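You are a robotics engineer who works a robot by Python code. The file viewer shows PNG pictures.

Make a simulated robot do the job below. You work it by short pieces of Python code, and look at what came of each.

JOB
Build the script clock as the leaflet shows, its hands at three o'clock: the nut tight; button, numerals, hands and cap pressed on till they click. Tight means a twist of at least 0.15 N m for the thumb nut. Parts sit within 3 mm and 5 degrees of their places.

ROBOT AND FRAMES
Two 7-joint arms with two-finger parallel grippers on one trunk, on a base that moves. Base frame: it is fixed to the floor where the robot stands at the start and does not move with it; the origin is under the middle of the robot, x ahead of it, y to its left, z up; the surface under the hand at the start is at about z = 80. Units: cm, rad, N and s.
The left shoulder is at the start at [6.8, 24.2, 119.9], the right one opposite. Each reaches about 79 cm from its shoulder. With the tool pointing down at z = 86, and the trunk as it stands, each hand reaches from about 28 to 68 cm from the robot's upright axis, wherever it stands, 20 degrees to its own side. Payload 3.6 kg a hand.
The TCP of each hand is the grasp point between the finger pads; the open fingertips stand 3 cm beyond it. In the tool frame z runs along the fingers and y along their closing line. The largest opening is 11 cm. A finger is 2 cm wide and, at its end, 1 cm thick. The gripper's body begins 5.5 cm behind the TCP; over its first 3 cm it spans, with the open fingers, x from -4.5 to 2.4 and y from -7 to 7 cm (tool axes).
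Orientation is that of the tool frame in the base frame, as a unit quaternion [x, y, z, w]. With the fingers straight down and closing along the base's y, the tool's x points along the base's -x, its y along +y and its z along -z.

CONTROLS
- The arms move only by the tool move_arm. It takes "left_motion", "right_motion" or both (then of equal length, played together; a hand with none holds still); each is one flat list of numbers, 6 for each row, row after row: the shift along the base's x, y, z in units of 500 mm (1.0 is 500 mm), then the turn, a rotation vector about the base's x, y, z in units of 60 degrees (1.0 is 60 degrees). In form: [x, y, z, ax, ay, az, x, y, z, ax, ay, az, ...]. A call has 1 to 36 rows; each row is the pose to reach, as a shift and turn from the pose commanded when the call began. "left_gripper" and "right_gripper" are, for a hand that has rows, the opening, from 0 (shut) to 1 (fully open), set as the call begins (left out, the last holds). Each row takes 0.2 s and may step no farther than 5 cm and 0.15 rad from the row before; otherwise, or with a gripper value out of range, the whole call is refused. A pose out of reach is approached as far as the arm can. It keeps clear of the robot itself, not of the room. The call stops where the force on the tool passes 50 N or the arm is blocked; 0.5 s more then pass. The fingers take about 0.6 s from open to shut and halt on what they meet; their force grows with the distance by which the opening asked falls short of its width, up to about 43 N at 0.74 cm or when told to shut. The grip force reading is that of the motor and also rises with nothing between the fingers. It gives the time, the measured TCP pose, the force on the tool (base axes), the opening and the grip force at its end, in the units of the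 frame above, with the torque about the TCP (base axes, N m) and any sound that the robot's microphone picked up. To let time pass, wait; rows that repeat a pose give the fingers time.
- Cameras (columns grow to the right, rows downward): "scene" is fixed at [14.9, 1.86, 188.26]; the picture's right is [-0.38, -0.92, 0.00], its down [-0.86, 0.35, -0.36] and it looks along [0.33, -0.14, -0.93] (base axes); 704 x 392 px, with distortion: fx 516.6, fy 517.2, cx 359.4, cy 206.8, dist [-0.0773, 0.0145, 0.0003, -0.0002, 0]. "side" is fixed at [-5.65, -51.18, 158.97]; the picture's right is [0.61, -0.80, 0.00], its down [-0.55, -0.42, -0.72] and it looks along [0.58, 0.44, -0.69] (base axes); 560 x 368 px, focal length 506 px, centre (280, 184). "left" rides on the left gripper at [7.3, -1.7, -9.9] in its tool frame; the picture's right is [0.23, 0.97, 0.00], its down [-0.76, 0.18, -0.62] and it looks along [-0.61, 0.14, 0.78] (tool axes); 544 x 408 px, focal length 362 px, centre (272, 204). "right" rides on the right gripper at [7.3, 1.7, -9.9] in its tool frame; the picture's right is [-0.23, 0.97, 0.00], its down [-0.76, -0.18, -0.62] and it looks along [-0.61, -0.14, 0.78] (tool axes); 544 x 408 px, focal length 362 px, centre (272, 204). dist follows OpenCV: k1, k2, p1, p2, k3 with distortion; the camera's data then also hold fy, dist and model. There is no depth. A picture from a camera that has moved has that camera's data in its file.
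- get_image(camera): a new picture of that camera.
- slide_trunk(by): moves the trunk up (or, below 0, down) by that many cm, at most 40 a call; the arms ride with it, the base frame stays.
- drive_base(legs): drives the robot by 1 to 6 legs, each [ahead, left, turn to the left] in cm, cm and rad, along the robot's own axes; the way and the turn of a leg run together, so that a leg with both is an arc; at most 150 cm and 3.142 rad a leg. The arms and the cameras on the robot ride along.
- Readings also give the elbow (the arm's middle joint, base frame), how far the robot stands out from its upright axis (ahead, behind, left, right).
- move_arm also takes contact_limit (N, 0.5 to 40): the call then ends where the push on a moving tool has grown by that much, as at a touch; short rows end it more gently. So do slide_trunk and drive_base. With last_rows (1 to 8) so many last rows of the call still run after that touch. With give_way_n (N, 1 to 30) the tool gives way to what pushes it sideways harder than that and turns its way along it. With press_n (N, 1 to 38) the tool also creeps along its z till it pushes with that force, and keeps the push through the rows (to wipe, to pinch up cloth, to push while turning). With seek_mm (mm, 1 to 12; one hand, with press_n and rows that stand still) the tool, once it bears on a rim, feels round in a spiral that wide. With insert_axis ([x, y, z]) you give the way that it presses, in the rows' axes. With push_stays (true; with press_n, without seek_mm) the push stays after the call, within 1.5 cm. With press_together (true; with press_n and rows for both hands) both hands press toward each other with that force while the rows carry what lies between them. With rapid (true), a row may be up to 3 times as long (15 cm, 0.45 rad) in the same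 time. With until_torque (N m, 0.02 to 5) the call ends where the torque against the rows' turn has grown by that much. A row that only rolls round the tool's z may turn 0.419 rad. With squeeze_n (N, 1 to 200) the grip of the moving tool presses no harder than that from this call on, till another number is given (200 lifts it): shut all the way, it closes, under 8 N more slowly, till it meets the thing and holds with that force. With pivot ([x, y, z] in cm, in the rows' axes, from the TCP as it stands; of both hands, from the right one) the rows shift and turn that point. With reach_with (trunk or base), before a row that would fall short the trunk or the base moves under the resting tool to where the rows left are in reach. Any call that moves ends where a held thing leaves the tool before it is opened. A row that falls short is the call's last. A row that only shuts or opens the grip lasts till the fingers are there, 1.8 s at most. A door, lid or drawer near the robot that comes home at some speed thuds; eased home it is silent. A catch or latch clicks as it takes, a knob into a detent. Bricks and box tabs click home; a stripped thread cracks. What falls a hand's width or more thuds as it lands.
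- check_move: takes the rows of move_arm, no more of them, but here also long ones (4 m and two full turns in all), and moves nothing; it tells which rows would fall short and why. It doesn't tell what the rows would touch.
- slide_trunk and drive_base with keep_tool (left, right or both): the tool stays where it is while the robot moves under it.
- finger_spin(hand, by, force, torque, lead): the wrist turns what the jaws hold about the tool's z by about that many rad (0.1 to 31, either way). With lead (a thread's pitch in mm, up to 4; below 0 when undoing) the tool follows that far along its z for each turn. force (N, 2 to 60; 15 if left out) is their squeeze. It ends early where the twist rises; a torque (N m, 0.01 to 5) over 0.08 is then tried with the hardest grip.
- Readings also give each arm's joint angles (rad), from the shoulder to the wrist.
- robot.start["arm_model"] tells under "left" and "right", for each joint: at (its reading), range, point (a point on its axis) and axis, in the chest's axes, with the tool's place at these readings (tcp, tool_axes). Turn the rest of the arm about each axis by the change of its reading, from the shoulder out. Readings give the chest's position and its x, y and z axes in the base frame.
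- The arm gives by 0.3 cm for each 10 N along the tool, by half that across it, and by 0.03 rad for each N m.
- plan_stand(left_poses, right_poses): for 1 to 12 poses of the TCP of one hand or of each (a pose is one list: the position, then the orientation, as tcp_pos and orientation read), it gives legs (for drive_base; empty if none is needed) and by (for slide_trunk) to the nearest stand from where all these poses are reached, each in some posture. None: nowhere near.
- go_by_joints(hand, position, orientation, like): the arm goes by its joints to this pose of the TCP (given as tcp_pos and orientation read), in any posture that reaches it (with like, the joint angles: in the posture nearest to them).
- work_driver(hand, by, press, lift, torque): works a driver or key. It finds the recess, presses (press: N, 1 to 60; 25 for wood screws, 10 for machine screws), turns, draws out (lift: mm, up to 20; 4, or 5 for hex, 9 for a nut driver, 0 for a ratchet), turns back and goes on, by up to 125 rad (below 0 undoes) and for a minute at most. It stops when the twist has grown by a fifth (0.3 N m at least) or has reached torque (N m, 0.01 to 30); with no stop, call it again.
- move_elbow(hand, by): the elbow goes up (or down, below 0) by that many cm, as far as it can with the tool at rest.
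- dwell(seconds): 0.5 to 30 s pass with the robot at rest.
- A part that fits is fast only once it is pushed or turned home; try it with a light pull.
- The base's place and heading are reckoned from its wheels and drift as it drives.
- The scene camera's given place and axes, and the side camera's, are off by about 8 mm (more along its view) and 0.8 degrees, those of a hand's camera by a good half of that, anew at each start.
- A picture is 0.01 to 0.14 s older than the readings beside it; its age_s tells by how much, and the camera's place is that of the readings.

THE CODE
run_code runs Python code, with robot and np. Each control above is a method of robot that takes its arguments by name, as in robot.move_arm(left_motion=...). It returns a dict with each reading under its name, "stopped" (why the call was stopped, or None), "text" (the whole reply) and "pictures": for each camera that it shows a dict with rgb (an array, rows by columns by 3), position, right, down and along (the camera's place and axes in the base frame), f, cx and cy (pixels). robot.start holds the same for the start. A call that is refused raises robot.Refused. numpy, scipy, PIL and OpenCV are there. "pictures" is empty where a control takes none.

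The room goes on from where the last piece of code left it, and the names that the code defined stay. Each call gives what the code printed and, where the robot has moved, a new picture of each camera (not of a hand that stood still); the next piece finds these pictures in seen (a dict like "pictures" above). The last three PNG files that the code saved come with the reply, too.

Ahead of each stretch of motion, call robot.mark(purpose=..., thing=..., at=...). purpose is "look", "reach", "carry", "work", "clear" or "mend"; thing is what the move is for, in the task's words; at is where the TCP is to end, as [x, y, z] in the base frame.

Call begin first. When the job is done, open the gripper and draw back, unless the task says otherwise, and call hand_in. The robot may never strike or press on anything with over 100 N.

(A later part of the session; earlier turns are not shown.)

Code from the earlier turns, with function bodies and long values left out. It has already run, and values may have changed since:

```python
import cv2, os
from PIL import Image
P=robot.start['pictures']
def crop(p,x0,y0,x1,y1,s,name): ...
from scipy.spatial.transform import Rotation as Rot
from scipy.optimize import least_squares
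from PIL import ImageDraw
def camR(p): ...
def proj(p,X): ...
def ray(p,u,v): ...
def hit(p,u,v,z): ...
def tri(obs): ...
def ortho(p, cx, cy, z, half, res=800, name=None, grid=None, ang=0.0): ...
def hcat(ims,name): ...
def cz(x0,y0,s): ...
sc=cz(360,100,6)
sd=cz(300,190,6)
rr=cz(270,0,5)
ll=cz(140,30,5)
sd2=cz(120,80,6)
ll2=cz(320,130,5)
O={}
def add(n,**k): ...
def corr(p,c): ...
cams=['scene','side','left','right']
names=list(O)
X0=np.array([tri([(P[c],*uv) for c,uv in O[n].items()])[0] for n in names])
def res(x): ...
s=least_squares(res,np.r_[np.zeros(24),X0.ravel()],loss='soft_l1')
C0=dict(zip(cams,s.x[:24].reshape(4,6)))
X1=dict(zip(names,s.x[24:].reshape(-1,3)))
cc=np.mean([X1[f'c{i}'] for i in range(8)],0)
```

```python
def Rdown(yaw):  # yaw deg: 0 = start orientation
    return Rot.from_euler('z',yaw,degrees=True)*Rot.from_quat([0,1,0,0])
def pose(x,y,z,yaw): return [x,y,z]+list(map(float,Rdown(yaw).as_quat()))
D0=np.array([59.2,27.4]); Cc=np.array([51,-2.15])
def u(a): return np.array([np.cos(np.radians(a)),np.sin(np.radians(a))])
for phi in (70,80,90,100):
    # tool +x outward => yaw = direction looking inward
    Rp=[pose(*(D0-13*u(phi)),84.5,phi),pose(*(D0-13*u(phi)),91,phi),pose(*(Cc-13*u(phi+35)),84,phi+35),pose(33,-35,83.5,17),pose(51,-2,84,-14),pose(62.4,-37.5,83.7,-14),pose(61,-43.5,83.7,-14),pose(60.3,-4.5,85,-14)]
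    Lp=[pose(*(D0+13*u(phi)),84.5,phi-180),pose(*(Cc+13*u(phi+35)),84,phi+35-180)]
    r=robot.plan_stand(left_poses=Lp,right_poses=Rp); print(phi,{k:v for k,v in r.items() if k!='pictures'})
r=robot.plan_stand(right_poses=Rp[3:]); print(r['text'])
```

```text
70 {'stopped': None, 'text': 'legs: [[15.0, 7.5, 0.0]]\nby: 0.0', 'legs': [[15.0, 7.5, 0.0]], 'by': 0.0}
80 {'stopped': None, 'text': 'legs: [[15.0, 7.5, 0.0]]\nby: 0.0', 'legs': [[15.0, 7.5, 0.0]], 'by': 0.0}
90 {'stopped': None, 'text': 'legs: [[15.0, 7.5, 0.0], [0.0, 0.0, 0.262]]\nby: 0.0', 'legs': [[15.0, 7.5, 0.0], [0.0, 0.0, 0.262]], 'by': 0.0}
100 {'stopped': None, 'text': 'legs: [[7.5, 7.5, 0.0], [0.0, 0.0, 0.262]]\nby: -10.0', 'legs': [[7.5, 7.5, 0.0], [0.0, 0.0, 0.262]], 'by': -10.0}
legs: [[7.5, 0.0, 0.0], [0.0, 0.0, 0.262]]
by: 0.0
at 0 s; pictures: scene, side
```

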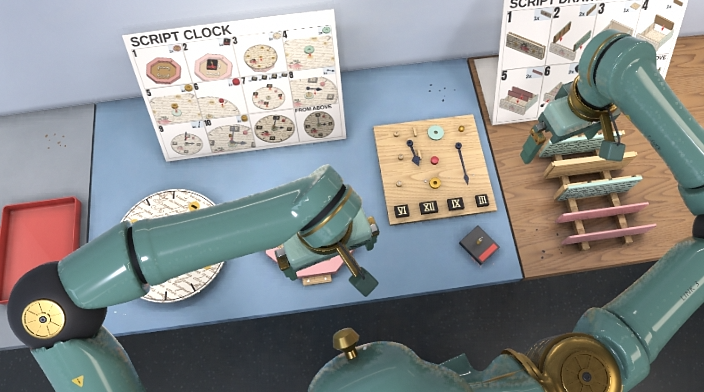

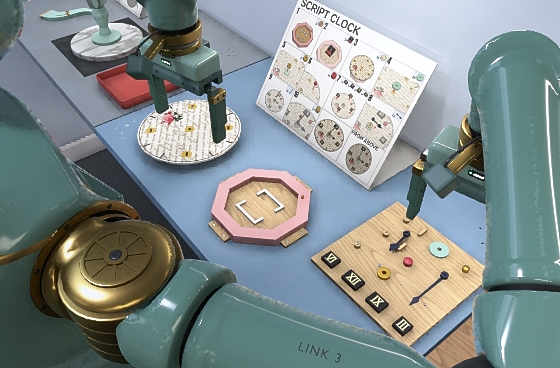

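```python
S=robot.start
CMD={h:(np.array(S[h+'_tcp_pos']),Rot.from_quat(S[h+'_orientation'])) for h in ('left','right')}
def rows_of(h,poses):
    p0,R0=CMD[h]; out=[]
    for p,R in poses:
        out+=list((np.array(p)-p0)/50)+list((R*R0.inv()).as_rotvec()/(np.pi/3))
    return [float(v) for v in out]
def chk(h,poses):
    r=robot.check_move(**{h+'_motion':rows_of(h,poses)}); return r['text']
for nm,p,y in [('mov',(33,-35,83.5),17),('case',(51,-2,84),-14),('washer',(62.4,-37.5,83.7),-14),('cap',(61,-43.5,83.7),-14),('XII',(60.3,-4.5,85),-14),('IX',(53.3,7.2,85),-14),('dialR',(54.8,15.2,85),70),('dialR2',(54.4,-14.7,84),105),('dialRin',(54.8,15.2,85),-110)]:
    print(nm,chk('right',[(p,Rdown(y))]))
for nm,p,y in [('dialL',(63.6,39.6,85),-110),('dialL2',(47.6,10.4,84),-75),('dialLin',(63.6,39.6,85),70)]:
    print(nm,chk('left',[(p,Rdown(y))]))
```

```text
mov every row is in reach
case every row is in reach
washer every row is in reach
cap every row is in reach
XII every row is in reach
IX every row is in reach
dialR right hand would fall short: row 1 (row 1: the arm would meet the other arm; short by 7.7 cm and 0.14 rad; no clear posture reaches the last pose from here; it does with the base 7.1 cm ahead and 7.1 to the left; it does with the tool turned by [0.227, -0.471, 0.0] rad about the base axes; with reach_with the robot looks for a place from which the rows are in reach)
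dialR2 every row is in reach
dialRin right hand would fall short: row 1 (row 1: the arm would meet the other arm; short by 11.4 cm and 0.332 rad; no clear posture reaches the last pose from here; it does with the base 7.1 cm ahead and 7.1 to the left; it does with the tool turned by [0.227, -0.471, 0.0] rad about the base axes; with reach_with the robot looks for a place from which the rows are in reach)
dialL left hand would fall short: row 1 (row 1: joint 7 at its end (1 is at the shoulder); short by 38.6 cm and 1.257 rad; the last pose is in reach with the trunk moved by -10.0 cm; with reach_with the robot looks for a place from which the rows are in reach)
dialL2 left hand would fall short: row 1 (row 1: joint 7 at its end (1 is at the shoulder); short by 9.8 cm and 0.367 rad; another posture of the arm reaches the last pose; with reach_with the robot looks for a place from which the rows are in reach)
dialLin left hand would fall short: row 1 (row 1: the arm is stretched; short by 0.9 cm and 0.017 rad; the last pose is in reach with the trunk moved by -10.0 cm; with reach_with the robot looks for a place from which the rows are in reach)
at 0 s; pictures: scene, side
```

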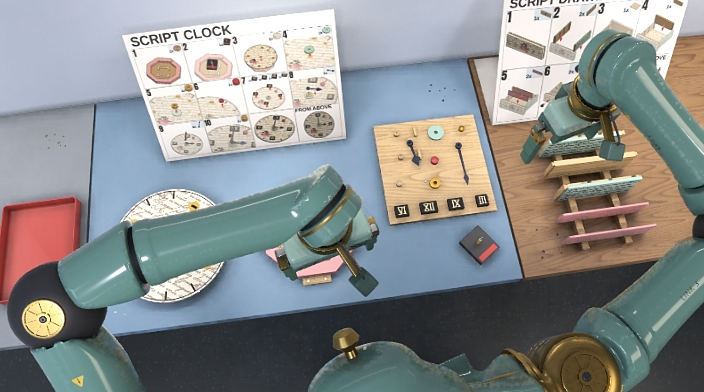

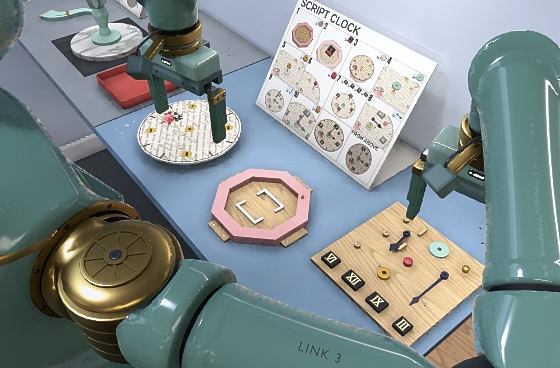

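```python
AM=S['arm_model']
def fk(h,q):
    m=AM[h]; R=np.eye(3); t=np.zeros(3); pts=[]
    for i in range(7):
        a=np.array(m['axis'][i]); a=a/np.linalg.norm(a); p=np.array(m['point'][i])
        pts.append(R@p+t)
        Ri=Rot.from_rotvec(a*(q[i]-m['at'][i])).as_matrix(); ti=p-Ri@p
        t=R@ti+t; R=R@Ri
    return R@np.array(m['tcp'])+t, R@np.array(m['tool_axes']).T, pts
def ik(h,p,R,q0,chest=None,axes=None):
    chest=np.array(S['chest position']) if chest is None else chest
    A=np.array(S['chest axes']) if axes is None else np.array(axes)
    pc=A@(np.array(p)-chest); Rc=A@R.as_matrix(); rg=np.array(AM[h]['range'])
    def f(q):
        a,b,_=fk(h,q); return np.r_[a-pc,20*Rot.from_matrix(b@Rc.T).as_rotvec(),0.05*(q-q0)]
    s=least_squares(f,np.clip(q0,rg[:,0]+1e-3,rg[:,1]-1e-3),bounds=(rg[:,0],rg[:,1]))
    return s.x,np.linalg.norm(s.fun[:6])
print(fk('right',S['right_joint angles'])[0]@np.array(S['chest axes'])+S['chest position'])
B=np.array([8,7,0.])
phi=68
RP=[((33,-35,95),17),((33,-35,83.5),17),((40,-20,92),0),((51,-2,84),-14),((51,-2,95),-14),((*(D0-12.5*u(phi)),92),phi),((*(D0-12.5*u(phi)),84.5),phi),((*(D0-12.5*u(phi)),91),phi),((*(Cc-12.5*u(phi+35)),91),phi+35),((*(Cc-12.5*u(phi+35)),84),phi+35),((55,-25,95),45),((62.4,-37.5,83.7),-14),((61,-43.5,83.7),-14),((60.3,-4.5,85),-14)]
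LP=[((50,30,105),35),((*(D0+12.5*u(phi)),92),phi),((*(D0+12.5*u(phi)),84.5),phi),((*(D0+12.5*u(phi)),91),phi),((*(Cc+12.5*u(phi+35)),91),phi+35),((*(Cc+12.5*u(phi+35)),84),phi+35)]
for h,L in (('right',RP),('left',LP)):
    q=np.array(S[h+'_joint angles'])
    for p,y in L:
        q,e=ik(h,np.array(p)-B,Rdown(y),q); print(h,np.round(p,1),y,q,round(e,2))
print(chk('left',[(np.array(p)-B,Rdown(y)) for p,y in LP]))
r=robot.check_move(right_motion=rows_of('right',[(np.array(p)-B,Rdown(y)) for p,y in RP[4:10]]),left_motion=rows_of('left',[(np.array(p)-B,Rdown(y)) for p,y in LP]));print(r['text'])
```

```text
[ 38.35  -43.89  114.933]
right [ 33 -35  95] 17 [ 1.805  1.906 -1.902  2.441  1.9   -1.736  0.79 ] 0.0
right [ 33.  -35.   83.5] 17 [ 1.654  1.707 -2.229  2.263  1.413 -1.223  0.731] 0.0
right [ 40 -20  92] 0 [ 1.886  1.171 -2.153  2.414  1.727 -1.478  1.695] 0.0
right [51 -2 84] -14 [ 1.613  0.404 -2.01   1.76   1.753 -1.326  2.035] 0.0
right [51 -2 95] -14 [ 1.861  0.454 -1.948  1.899  2.03  -1.465  2.08 ] 0.0
right [54.5 15.8 92. ] 68 [ 1.598 -0.102 -1.73   1.229  2.024 -1.672  0.663] 0.0
right [54.5 15.8 84.5] 68 [ 1.45  -0.142 -1.787  1.102  1.874 -1.548  0.559] 0.0
right [54.5 15.8 91. ] 68 [ 1.585 -0.107 -1.747  1.217  2.008 -1.647  0.648] 0.0
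right [ 53.8 -14.3  91. ] 103 [ 1.536  0.814 -1.673  1.87   1.893 -1.666 -0.216] 0.0
right [ 53.8 -14.3  84. ] 103 [ 1.388  0.769 -1.694  1.766  1.716 -1.528 -0.295] 0.0
right [ 55 -25  95] 45 [ 1.677  1.052 -1.724  1.824  2.022 -1.682  0.502] 0.0
right [ 62.4 -37.5  83.7] -14 [ 1.456  0.89  -1.756  1.072  2.002 -1.374  0.822] 0.0
right [ 61.  -43.5  83.7] -14 [ 1.426  0.947 -1.724  0.96   2.047 -1.377  0.643] 0.0
right [60.3 -4.5 85. ] -14 [ 1.564  0.378 -1.881  1.389  1.903 -1.411  1.692] 0.0
left [ 50  30 105] 35 [ 2.123  0.915 -1.937  2.08  -1.888  1.712 -1.949] 0.0
left [63.9 39.  92. ] 68 [ 1.754  0.769 -1.952  1.35  -1.881  1.471 -1.825] 0.0
left [63.9 39.  84.5] 68 [ 1.586  0.711 -1.939  1.232 -1.877  1.321 -1.802] 0.0
left [63.9 39.  91. ] 68 [ 1.732  0.764 -1.95   1.339 -1.882  1.451 -1.819] 0.0
left [48.2 10.  91. ] 103 [ 1.559  0.323 -1.729  1.852 -2.28   1.698 -0.306] 0.0
left [48.2 10.  84. ] 103 [ 1.425  0.297 -1.794  1.748 -2.367  1.584 -0.292] 0.0
every row is in reach
every row is in reach
at 0 s; pictures: scene, side
```

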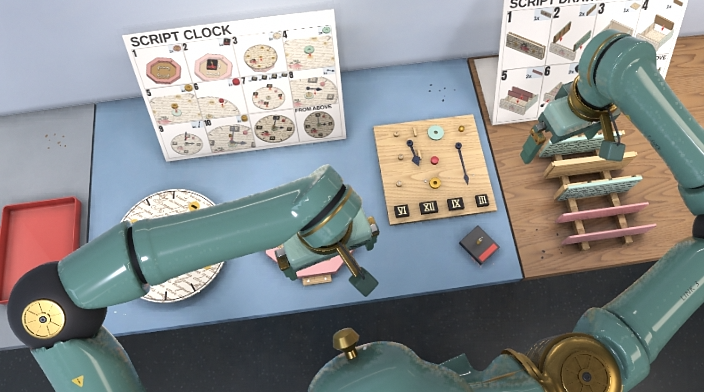

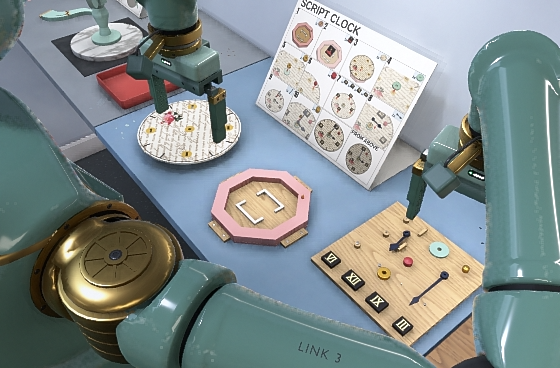

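```python
V=[]  # stored views
LOG=[]
def keep(r,tag,cams=None):
    for c,p in r['pictures'].items():
        if cams and c not in cams: continue
        V.append(dict(cam=c,tag=tag,p=p,r={k:v for k,v in r.items() if k not in('pictures',)}))
def view(tag,c):
    for v in V[::-1]:
        if v['tag']==tag and v['cam']==c: return v
keep(S,'start')
robot.mark(purpose='reach',thing='movement and dial (stand within reach of both)',at=[45.4,-37,114.7])
r=robot.drive_base(legs=[[7,7,0]],contact_limit=15)
print(r['text']); keep(r,'drv')
for c,p in r['pictures'].items(): print(c,p['position'],p['along'],p['age_s'])
```

```text
time_s: 2.7
left_tcp_pos: [41.65, 3.93, 114.81]
left_orientation: [0.001, 1.0, 0.001, -0.001]
left_contact_force: [0.7, -0.1, -0.1]
left_moment: [-0.01, 0.0, 0.0]
left_grip_width: 11.02
left_gripper_force: 0.1
left_joint angles: [2.222, 0.162, -1.62, 1.836, -1.623, 1.784, -2.058]
left_elbow: [41.21, 33.05, 135.25]
right_tcp_pos: [45.31, -37.44, 114.78]
right_orientation: [0.001, 1.0, 0.001, 0.0]
right_contact_force: [0.3, 0.1, 1.2]
right_moment: [0.02, -0.02, 0.02]
right_grip_width: 11.0
right_gripper_force: 0.1
right_joint angles: [1.749, 1.405, -1.154, 1.895, 2.861, -2.674, 1.653]
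right_elbow: [21.17, -47.9, 121.71]
trunk travel left (down, up): [-31.5, 44.9]
robot x, y, heading: [7.28, 6.7, -0.004]
stands out: [43.4, 32.3, 31.6, 61.1]
chest position: [11.74, 6.58, 120.11]
chest axes: [[0.9908, -0.003, -0.1353], [0.0031, 1.0, 0.0007], [0.1353, -0.0011, 0.9908]]
at 3 s; pictures: scene, right, left, side
```

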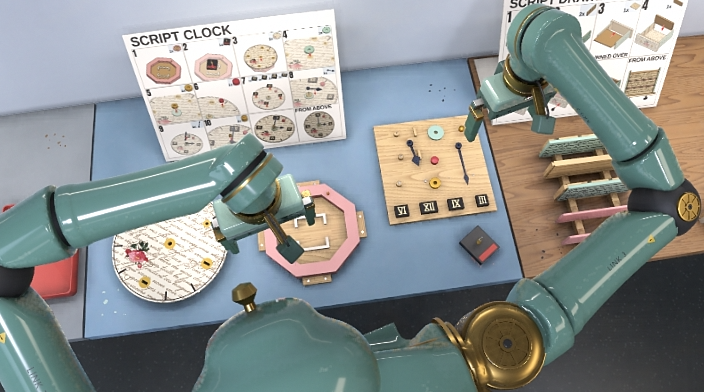

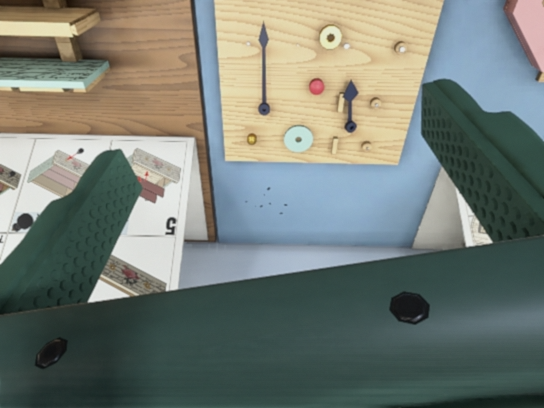

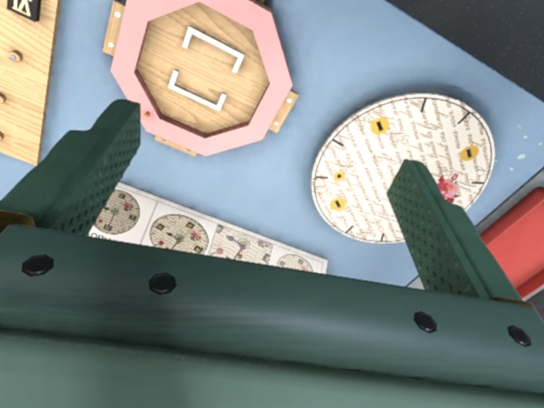

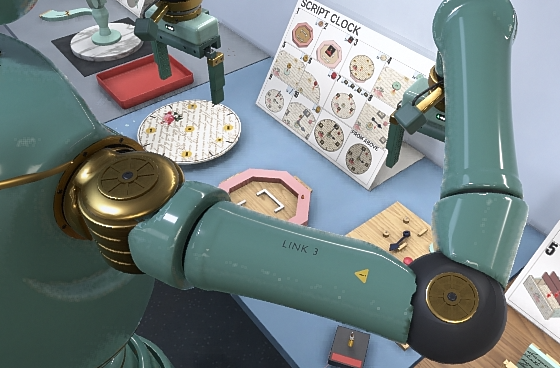

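```python
Pd={c:view('drv',c)['p'] for c in cams}
hcat([crop(Pd['scene'],450,215,510,275,12,'t.png'),crop(Pd['side'],320,308,380,368,12,'t.png')],'a.png')
hcat([crop(Pd['scene'],185,35,245,95,12,'t.png'),crop(Pd['side'],305,25,365,85,12,'t.png')],'b.png')
crop(Pd['left'],80,175,340,285,5,'c.png')
```

```text
Traceback (most recent call last):
  File "code10", line 2, in <module>
    Pd={c:view('drv',c)['p'] for c in cams}
          ~~~~~~~~~~~~~^^^^^
TypeError: 'NoneType' object is not subscriptable
at 3 s; pictures: none, as the robot has not moved
```

```python
print(r['pictures'].keys(), seen.keys())
g=robot.get_image(camera='right'); print(g.keys(), g['text']); print({k:v for k,v in g['pictures']['right'].items() if k!='rgb'}); print({k:v for k,v in seen['right'].items() if k!='rgb'})
def snap(tag,r,cs=('scene','side','left','right')):
    out={}
    for c in cs:
        p=robot.get_image(camera=c)['pictures'][c]
        V.append(dict(cam=c,tag=tag,p=p,r={k:v for k,v in r.items() if k!='pictures'})); out[c]=p
    return out
Pd=snap('drv',r)
hcat([crop(Pd['scene'],450,215,510,275,12,'t.png'),crop(Pd['side'],320,308,380,368,12,'t.png')],'a.png')
hcat([crop(Pd['scene'],185,35,245,95,12,'t.png'),crop(Pd['side'],305,25,365,85,12,'t.png')],'b.png')
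crop(Pd['left'],80,175,340,285,5,'c.png')
```

```text
dict_keys([]) dict_keys(['scene', 'right', 'left', 'side'])
dict_keys(['stopped', 'text', 'taken', 'pictures']) taken
{'position': array([ 37.96, -35.52, 124.69]), 'right': array([ 0.229,  0.973, -0.001]), 'down': array([ 0.762, -0.179,  0.622]), 'along': array([ 0.605, -0.143, -0.783]), 'f': 362.2, 'cx': 272.0, 'cy': 204.0, 'age_s': 0.121}
{'position': array([ 37.96, -35.52, 124.69]), 'right': array([ 0.229,  0.973, -0.001]), 'down': array([ 0.762, -0.179,  0.622]), 'along': array([ 0.605, -0.143, -0.783]), 'f': 362.2, 'cx': 272.0, 'cy': 204.0, 'age_s': 0.121}
at 3 s; pictures: t.png, b.png, c.png
```

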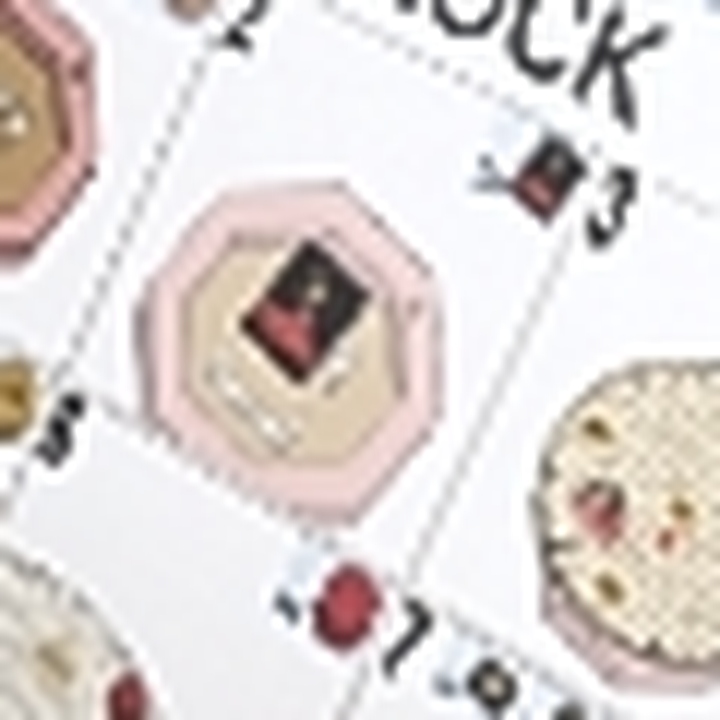

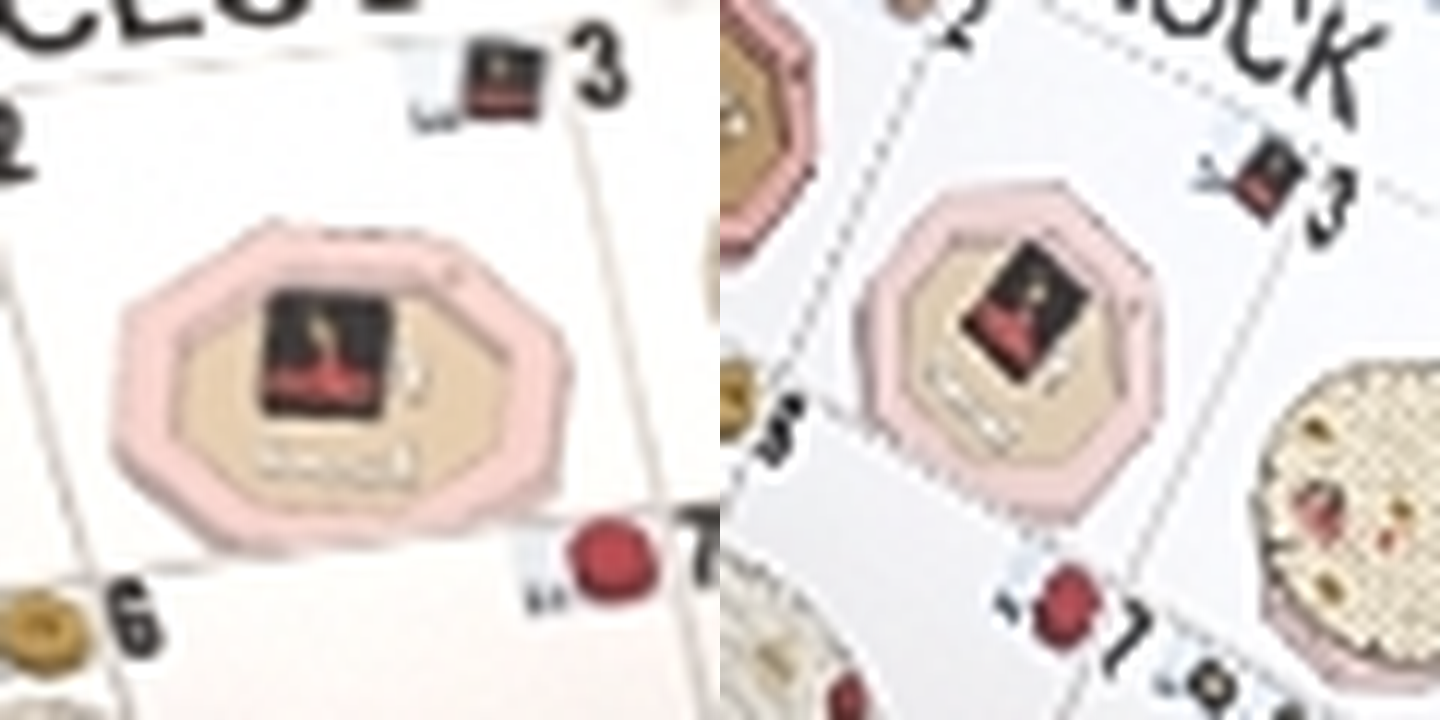

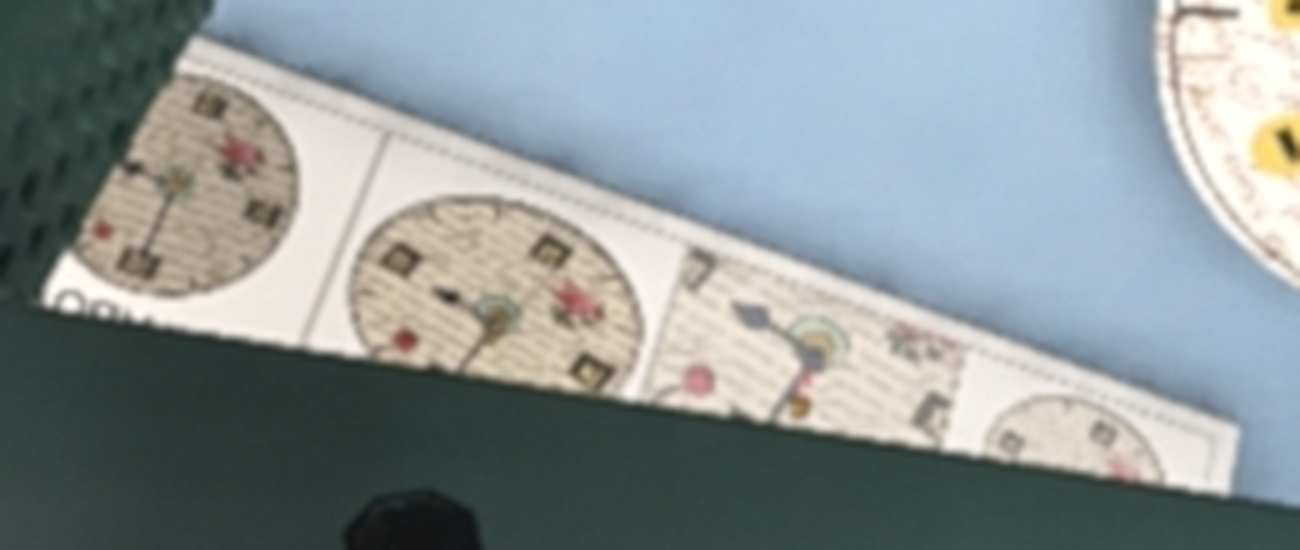

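```python
def crop(p,x0,y0,x1,y1,s,name=None):
    x0,y0,x1,y1=map(int,(x0,y0,x1,y1))
    im=Image.fromarray(p['rgb']).crop((x0,y0,x1,y1)).resize((int((x1-x0)*s),int((y1-y0)*s)),Image.BICUBIC)
    if name: im.save(name)
    return im
hcat([crop(Pd['scene'],450,215,510,275,12),crop(Pd['side'],320,308,380,368,12)],'a.png')
crop(Pd['right'],210,0,440,175,6,'b.png')
```

```text
at 3 s; pictures: a.png, b.png
```

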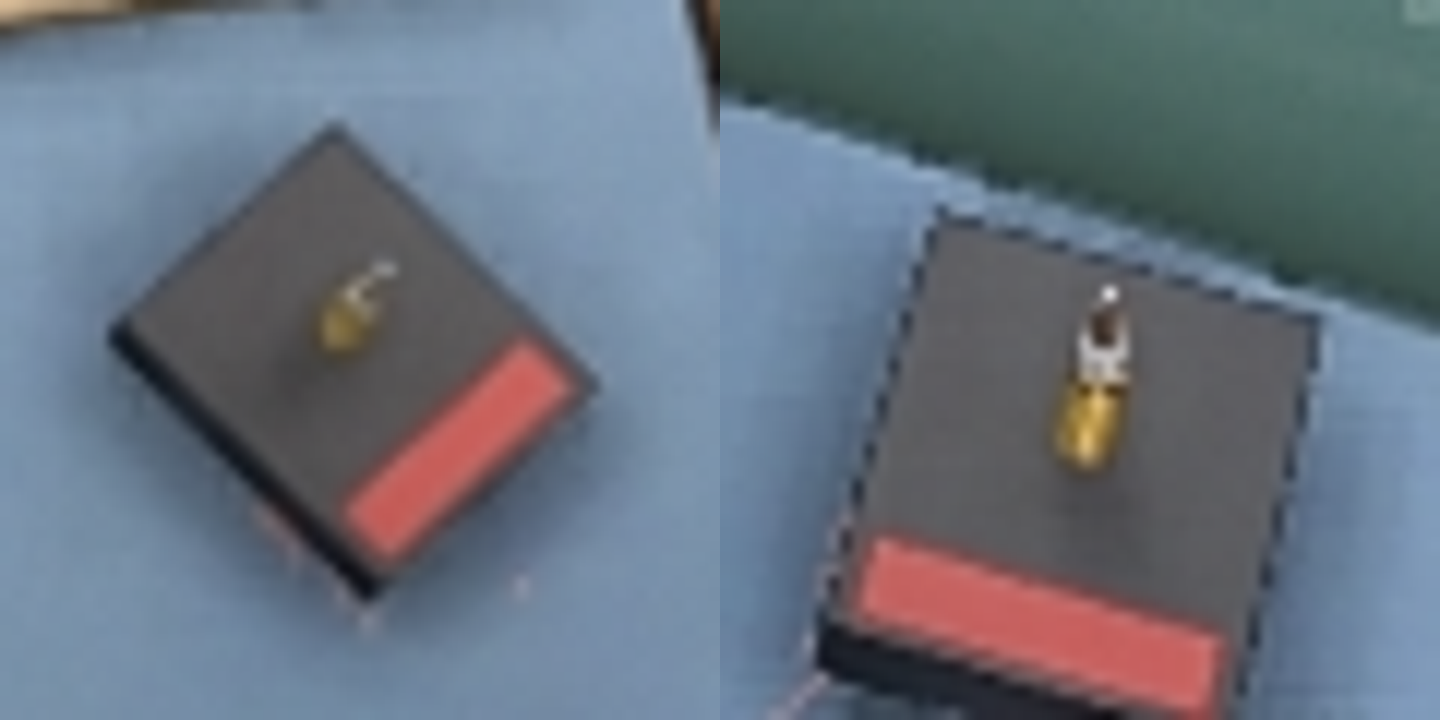

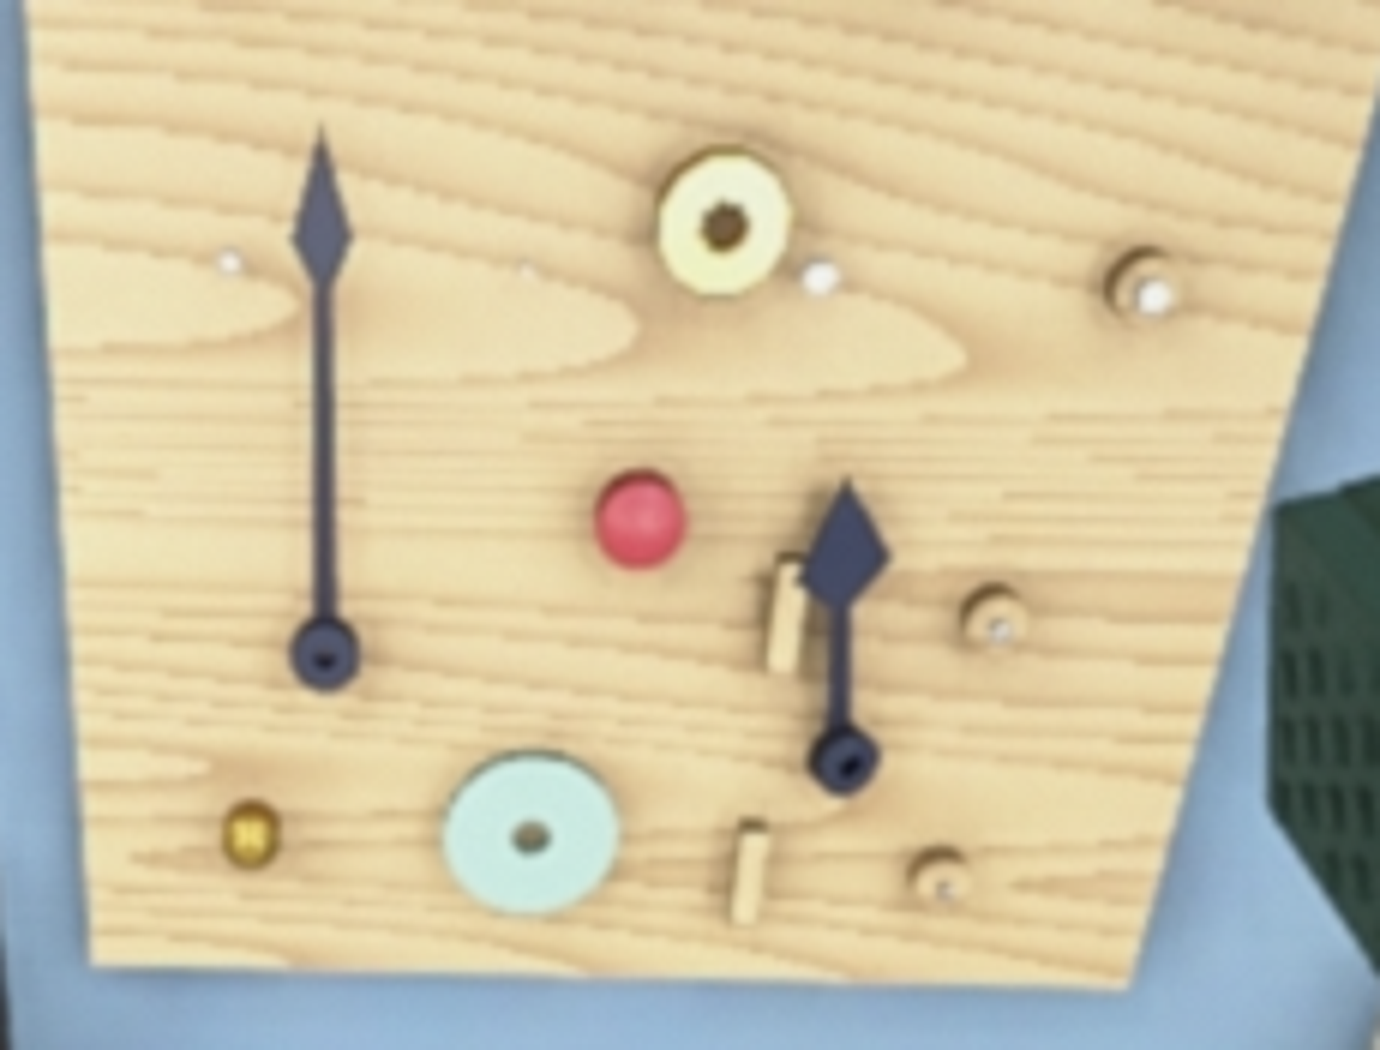

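```python
a=cz(450,215,12); b=cz(320,308,12)
Qs=corr(Pd['scene'],C0['scene']); Qd=corr(Pd['side'],C0['side'])
for n,s_,d_ in [('FL',(122,318),(215,205)),('FR',(335,118),(603,318)),('NL',(380,578),(100,610)),('tip',(388,268),(390,292))]:
    print(n,tri([(Qs,*a(*s_)),(Qd,*b(*d_))]))
M=np.array([hit(Qs,*a(*c),81.5) for c in [(122,318),(335,118),(600,385),(380,578)]]); print(M,M.mean(0))
for i in range(4):
    d=M[(i+1)%4]-M[i]; print(np.linalg.norm(d),np.degrees(np.arctan2(d[1],d[0])))
hcat([crop(Pd['right'],0,130,170,330,5),crop(Pd['right'],400,60,544,260,5)],'a.png')
# camera in tool frame
for v in V:
    if v['cam'] in('left','right'):
        h=v['cam']; Rt=Rot.from_quat(v['r'][h+'_orientation']).as_matrix(); p=v['p']
        print(v['tag'],h,Rt.T@(p['position']-v['r'][h+'_tcp_pos']),(camR(p)@Rt).round(4).tolist())
```

```text
FL (array([ 36.152, -30.849,  81.198]), [array([ 0. , -0.1]), array([-0.1,  0.1])])
FR (array([ 38.048, -36.159,  81.118]), [array([-0. ,  0.1]), array([ 0.1, -0.1])])
NL (array([ 30.022, -32.965,  81.224]), [array([ 0., -0.]), array([-0.,  0.])])
tip (array([ 34.418, -34.428,  84.958]), [array([ 0. , -0.1]), array([-0.1,  0. ])])
[[ 36.071 -30.742  81.5  ]
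 [ 37.985 -36.039  81.5  ]
 [ 31.626 -38.183  81.5  ]
 [ 29.98  -32.874  81.5  ]] [ 33.916 -34.46   81.5  ]
5.63187747147698 -70.12808015750046
6.71143188038639 -161.36524806258424
5.558659775623357 107.21916436728324
6.452931941702689 19.288274350219357
start right [  7.143   1.669 -10.003] [[-0.2293, 0.9734, -0.0018], [-0.7621, -0.1807, -0.6217], [-0.6055, -0.1412, 0.7832]]
start left [ 7.16  -1.63  -9.882] [[0.2293, 0.9733, -0.0046], [-0.7601, 0.1761, -0.6255], [-0.608, 0.1469, 0.7802]]
drv left [ 7.386 -1.645 -9.879] [[0.2267, 0.974, 0.0009], [-0.7613, 0.1778, -0.6235], [-0.6075, 0.1407, 0.7818]]
drv right [ 7.354  1.925 -9.906] [[-0.2272, 0.9738, 0.0031], [-0.7628, -0.176, -0.6222], [-0.6053, -0.1438, 0.7829]]
at 3 s; pictures: a.png
```

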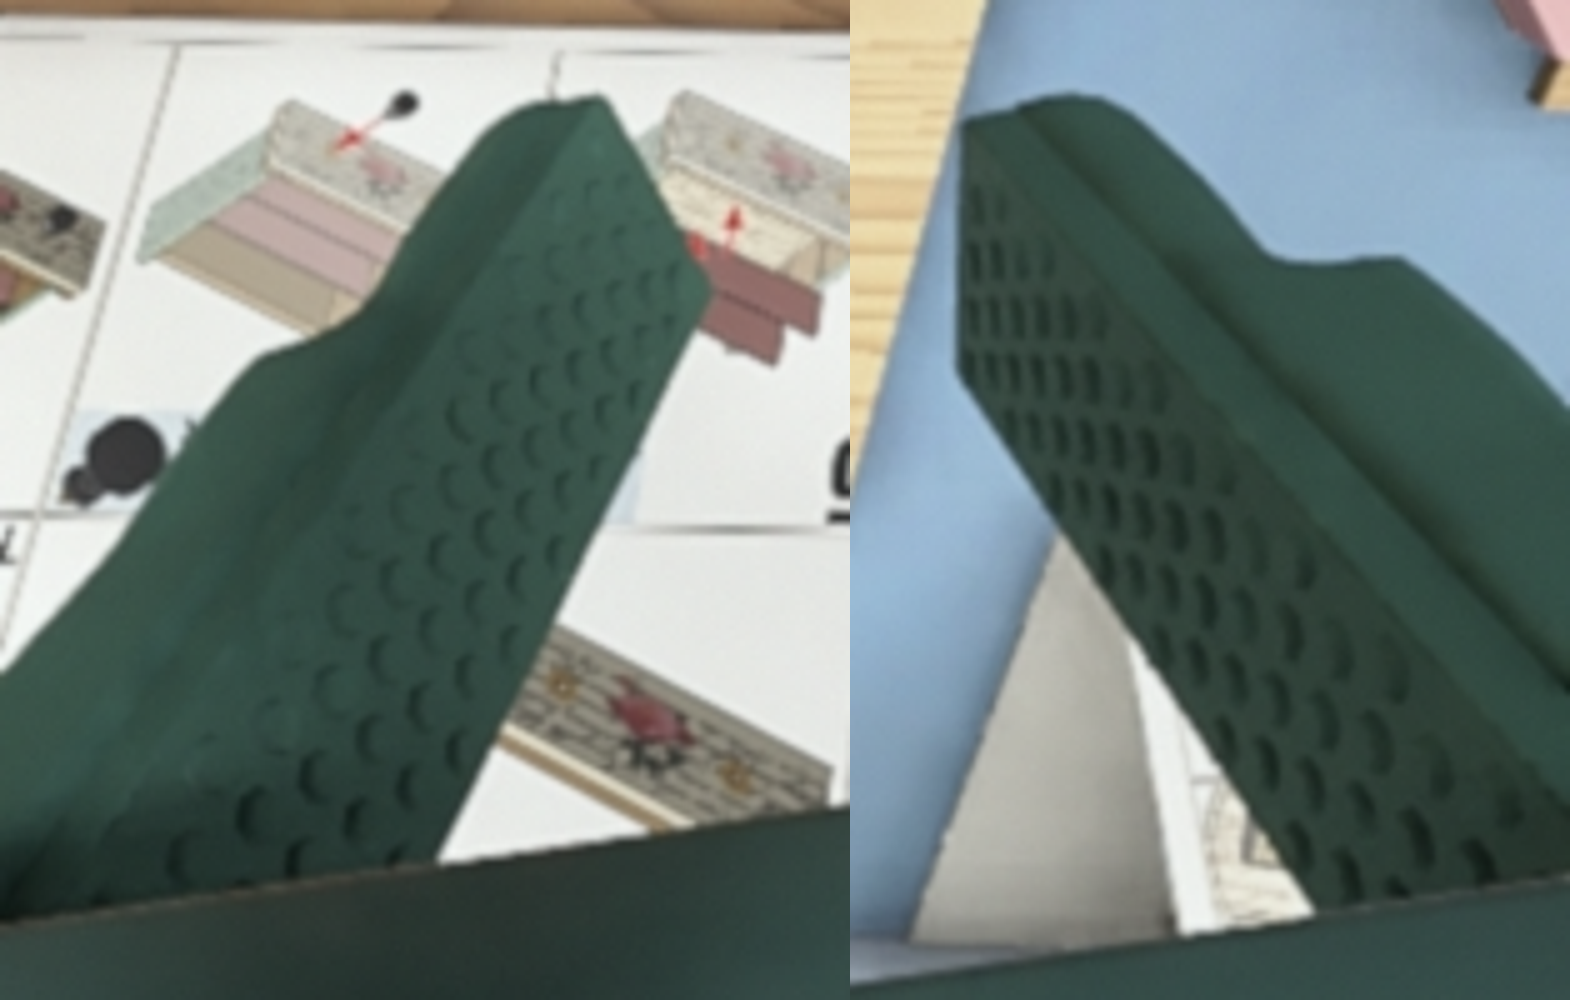

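```python
for t in ('start','drv'):
    L=view(t,'left')['p'];R_=view(t,'right')['p']
    print(t,L['position'],R_['position'],camR(R_)@(L['position']-R_['position']),Rot.from_matrix(camR(R_)@camR(L).T).as_rotvec().round(4).tolist(),camR(R_)[:,2].round(4).tolist(),camR(L)[:,2].round(4).tolist())
# nominal mounts
def mount(h):
    s=1 if h=='right' else -1
    pos=np.array([7.27,1.70*s,-9.91]); al=np.array([-0.6066,-0.1425*s,0.7821]); al/=np.linalg.norm(al)
    rt=np.cross(al,[0,0,1.]); rt=rt/np.linalg.norm(rt); 
    if rt[1]<0: rt=-rt
    dn=np.cross(al,rt)
    return dict(position=pos,right=rt,down=dn,along=al,f=362.2,cx=272.,cy=204.)
MT={h:mount(h) for h in('left','right')}; print(MT)
def hity(p,u,v,y):
    d=ray(p,u,v); return p['position']+d*(y-p['position'][1])/d[1]
A=cz(0,130,5);B_=lambda u,v:(400+(u-850)/5,60+v/5)
for uv in [(603,96),(712,285),(438,862)]: print(hity(MT['right'],*A(*uv),-5.5))
for uv in [(963,120),(956,368),(1316,912)]: print(hity(MT['right'],*B_(*uv),5.5))
```

```text
start [ 27.5   -4.19 124.62] [ 31.24 -42.29 124.68] [36.277 -9.611 -7.565] [-0.0012, 0.2881, -0.3569] [-0.0001, 0.6221, -0.7829] [0.0031, 0.6236, -0.7817]
drv [ 34.28   2.28 124.7 ] [ 37.96 -35.52 124.69] [35.95  -9.558 -7.655] [-0.0006, 0.2869, -0.3569] [-0.0012, 0.6218, -0.7832] [0.0015, 0.6224, -0.7827]
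{'left': {'position': array([ 7.27, -1.7 , -9.91]), 'right': array([ 0.229,  0.973, -0.   ]), 'down': array([-0.761,  0.179, -0.623]), 'along': array([-0.607,  0.143,  0.782]), 'f': 362.2, 'cx': 272.0, 'cy': 204.0}, 'right': {'position': array([ 7.27,  1.7 , -9.91]), 'right': array([-0.229,  0.973,  0.   ]), 'down': array([-0.761, -0.179, -0.623]), 'along': array([-0.607, -0.143,  0.782]), 'f': 362.2, 'cx': 272.0, 'cy': 204.0}}
[ 1.814 -5.5    2.17 ]
[-0.029 -5.5    2.199]
[-0.038 -5.5   -3.485]
[1.958 5.5   1.773]
[0.107 5.5   1.793]
[ 0.013  5.5   -3.627]
at 3 s; pictures: none, as the robot has not moved
```

```python
from scipy.ndimage import map_coordinates, gaussian_filter1d
def sample(img,uv):
    return np.stack([map_coordinates(img[...,k].astype(float),[uv[...,1]-.5,uv[...,0]-.5],order=1,mode='nearest') for k in range(3)],-1)
def edges(p,X,T,w=2.5,minmag=6,fn=None,sign=0):
    """X: 3D pts, T: tangents. returns measured uv, normals, ok, magnitude"""
    uv=proj(p,X); t=proj(p,X+0.01*T)-uv; t/=np.linalg.norm(t,axis=1)[:,None]; n=np.c_[t[:,1],-t[:,0]]
    s=np.arange(-w-1.5,w+1.51,0.1)
    prof=0
    for k in (-0.7,0,0.7):
        prof=prof+sample(p['rgb'],uv[:,None,:]+s[None,:,None]*n[:,None,:]+k*t[:,None,:])/3
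    if fn is not None: prof=fn(prof)[...,None]
    g=gaussian_filter1d(prof,5,axis=1,order=1)*10
    m=np.linalg.norm(g,axis=2) if sign==0 else np.clip(sign*g.mean(2),0,None)
    m2=m.copy(); m2[:,np.abs(s)>w]=0
    i=m2.argmax(1); mag=m2[np.arange(len(i)),i]
    off=np.zeros(len(i))
    for j,ii in enumerate(i):
        sl=slice(max(ii-10,0),ii+11); ww=np.clip(m[j,sl]-0.6*mag[j],0,None); off[j]=(ww*s[sl]).sum()/max(ww.sum(),1e-9)
    H,W=p['rgb'].shape[:2]
    ok=(mag>minmag)&(np.abs(s[i])<w-0.15)&(uv[:,0]>3)&(uv[:,0]<W-3)&(uv[:,1]>3)&(uv[:,1]<H-3)
    return uv+off[:,None]*n,n,ok,mag
def seg(a,b,n=12,t0=0.1,t1=0.9):
    a,b=np.array(a,float),np.array(b,float); t=np.linspace(t0,t1,n)[:,None]; d=(b-a)/np.linalg.norm(b-a)
    return a+t*(b-a),np.tile(d,(n,1))
def circ(c,r,n=48,a0=0,a1=360,R=None):
    a=np.radians(np.linspace(a0,a1,n,endpoint=(a1-a0)<360)); P_=np.c_[np.cos(a),np.sin(a),0*a]; T=np.c_[-np.sin(a),np.cos(a),0*a]
    if R is not None: P_=P_@R.T; T=T@R.T
    return np.array(c,float)+r*P_,T
def overlay(p,curves,box,s,name=None,pts=None):
    im=crop(p,*box,s); d=ImageDraw.Draw(im)
    for X in curves:
        uv=(proj(p,X)-[int(box[0]),int(box[1])])*s
        for a in uv: d.ellipse([a[0]-1.2,a[1]-1.2,a[0]+1.2,a[1]+1.2],fill=(255,0,255))
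    if pts is not None:
        for a in (np.array(pts)-[int(box[0]),int(box[1])])*s: d.ellipse([a[0]-1.2,a[1]-1.2,a[0]+1.2,a[1]+1.2],fill=(0,255,255))
    if name: im.save(name)
    return im
hcat([crop(Pd['left'],0,80,170,280,5),crop(Pd['left'],374,130,544,330,5)],'a.png')
man={'right':[((1,-5.5,3),A(603,96)),((-1,-5.5,3),A(712,285)),((1,5.5,3),B_(963,120)),((-1,5.5,3),B_(956,368))]}
def f(x):
    q=corr(MT['right'],x[:6]); r=[]
    for X,uv in man['right']: r+=list((proj(q,np.array(X)*[x[6],1,1])-uv)/0.4)
    return np.r_[r,x[:3]/[.4,.4,.8],x[3:6]/0.006]
s=least_squares(f,np.r_[np.zeros(6),1]); print(s.x,s.fun); HE={'right':s.x[:6]}
```

```text
[ 0.173  0.088  1.328 -0.003 -0.001 -0.005  0.925] [ 0.093 -0.996 -0.024  1.316 -0.027  0.753 -0.024 -1.027  0.433  0.22   1.66  -0.43  -0.214 -0.895]
at 3 s; pictures: a.png
```

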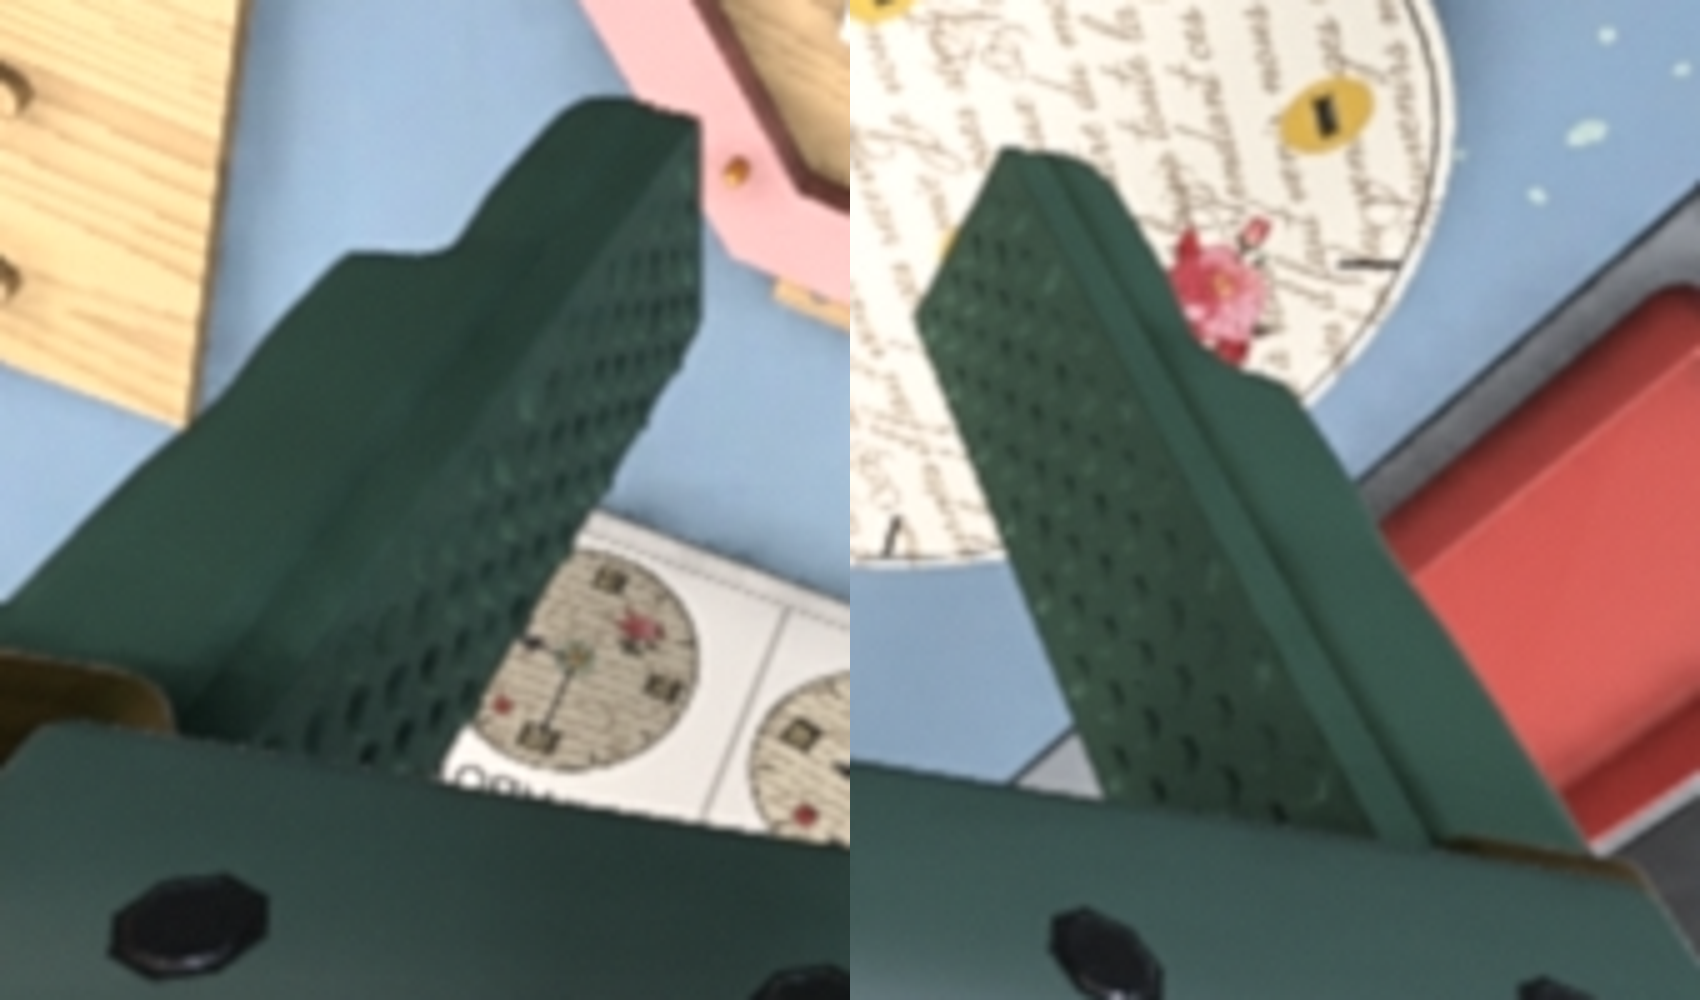

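```python
A2=cz(0,80,5);B2=lambda u,v:(374+(u-850)/5,130+v/5)
man['left']=[((1,-5.5,3),A2(698,117)),((-1,-5.5,3),A2(703,320)),((1,5.5,3),B2(1002,149)),((-1,5.5,3),B2(914,316))]
def f(x):
    q=corr(MT['left'],x[:6]); r=[]
    for X,uv in man['left']: r+=list((proj(q,np.array(X)*[x[6],1,1])-uv)/0.4)
    return np.r_[r,x[:3]/[.4,.4,.8],x[3:6]/0.006]
s=least_squares(f,np.r_[np.zeros(6),1]); print(s.x,s.fun); HE['left']=s.x[:6]
def toolcam(h,img=None,c=None):
    q=corr(MT[h],HE[h] if c is None else c)
    if img is not None: q['rgb']=img
    return q
def hitz(p,u,v,z): return hit(p,u,v,z)
print([hit(toolcam('right'),*uv,-5.5) for uv in [A(0,932),A(850,808),B_(860,985),B_(1570,872)]])
print([hit(toolcam('left'),*uv,-5.5) for uv in [A2(300,758),A2(850,847),B2(860,763),B2(1400,843)]])
def fingercurves(g,w=5.5):
    hw,tap,bx=g[:3]; c={}
    for sg in(-1,1):
        c[('tip',sg)]=seg((-hw,sg*w,3),(hw,sg*w,3),14,0.12,0.88)
        c[('far',sg)]=seg((-hw,sg*w,3),(-hw-tap,sg*w,-3),40,0.05,0.92)
        c[('near',sg)]=seg((hw,sg*w,3),(hw+tap,sg*w,-3),30,0.05,0.7)
    c[('body',0)]=seg((bx,-2.2,-5.5),(bx,2.2,-5.5),40,0,1)
    return c
g=np.array([0.925,0,2.3])
ims=[overlay(toolcam(h,Pd[h]['rgb']),[c[0] for c in fingercurves(g).values()],(0,60,544,340),2.8) for h in('right','left')]
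ims[0].save('a.png');ims[1].save('b.png')
```

```text
[-0.028 -0.023 -0.477 -0.    -0.004 -0.001  0.907] [ 1.484  0.058 -1.681  0.237  0.346  0.121 -0.287 -0.462 -0.07  -0.059 -0.597 -0.011 -0.694 -0.226]
[array([ 2.391, -3.797, -5.5  ]), array([ 2.382, -0.848, -5.5  ]), array([ 2.386,  2.557, -5.5  ]), array([ 2.416,  4.348, -5.5  ])]
[array([ 2.37 , -4.521, -5.5  ]), array([ 2.367, -2.568, -5.5  ]), array([ 2.364,  1.565, -5.5  ]), array([ 2.406,  3.996, -5.5  ])]
at 3 s; pictures: a.png, b.png
```

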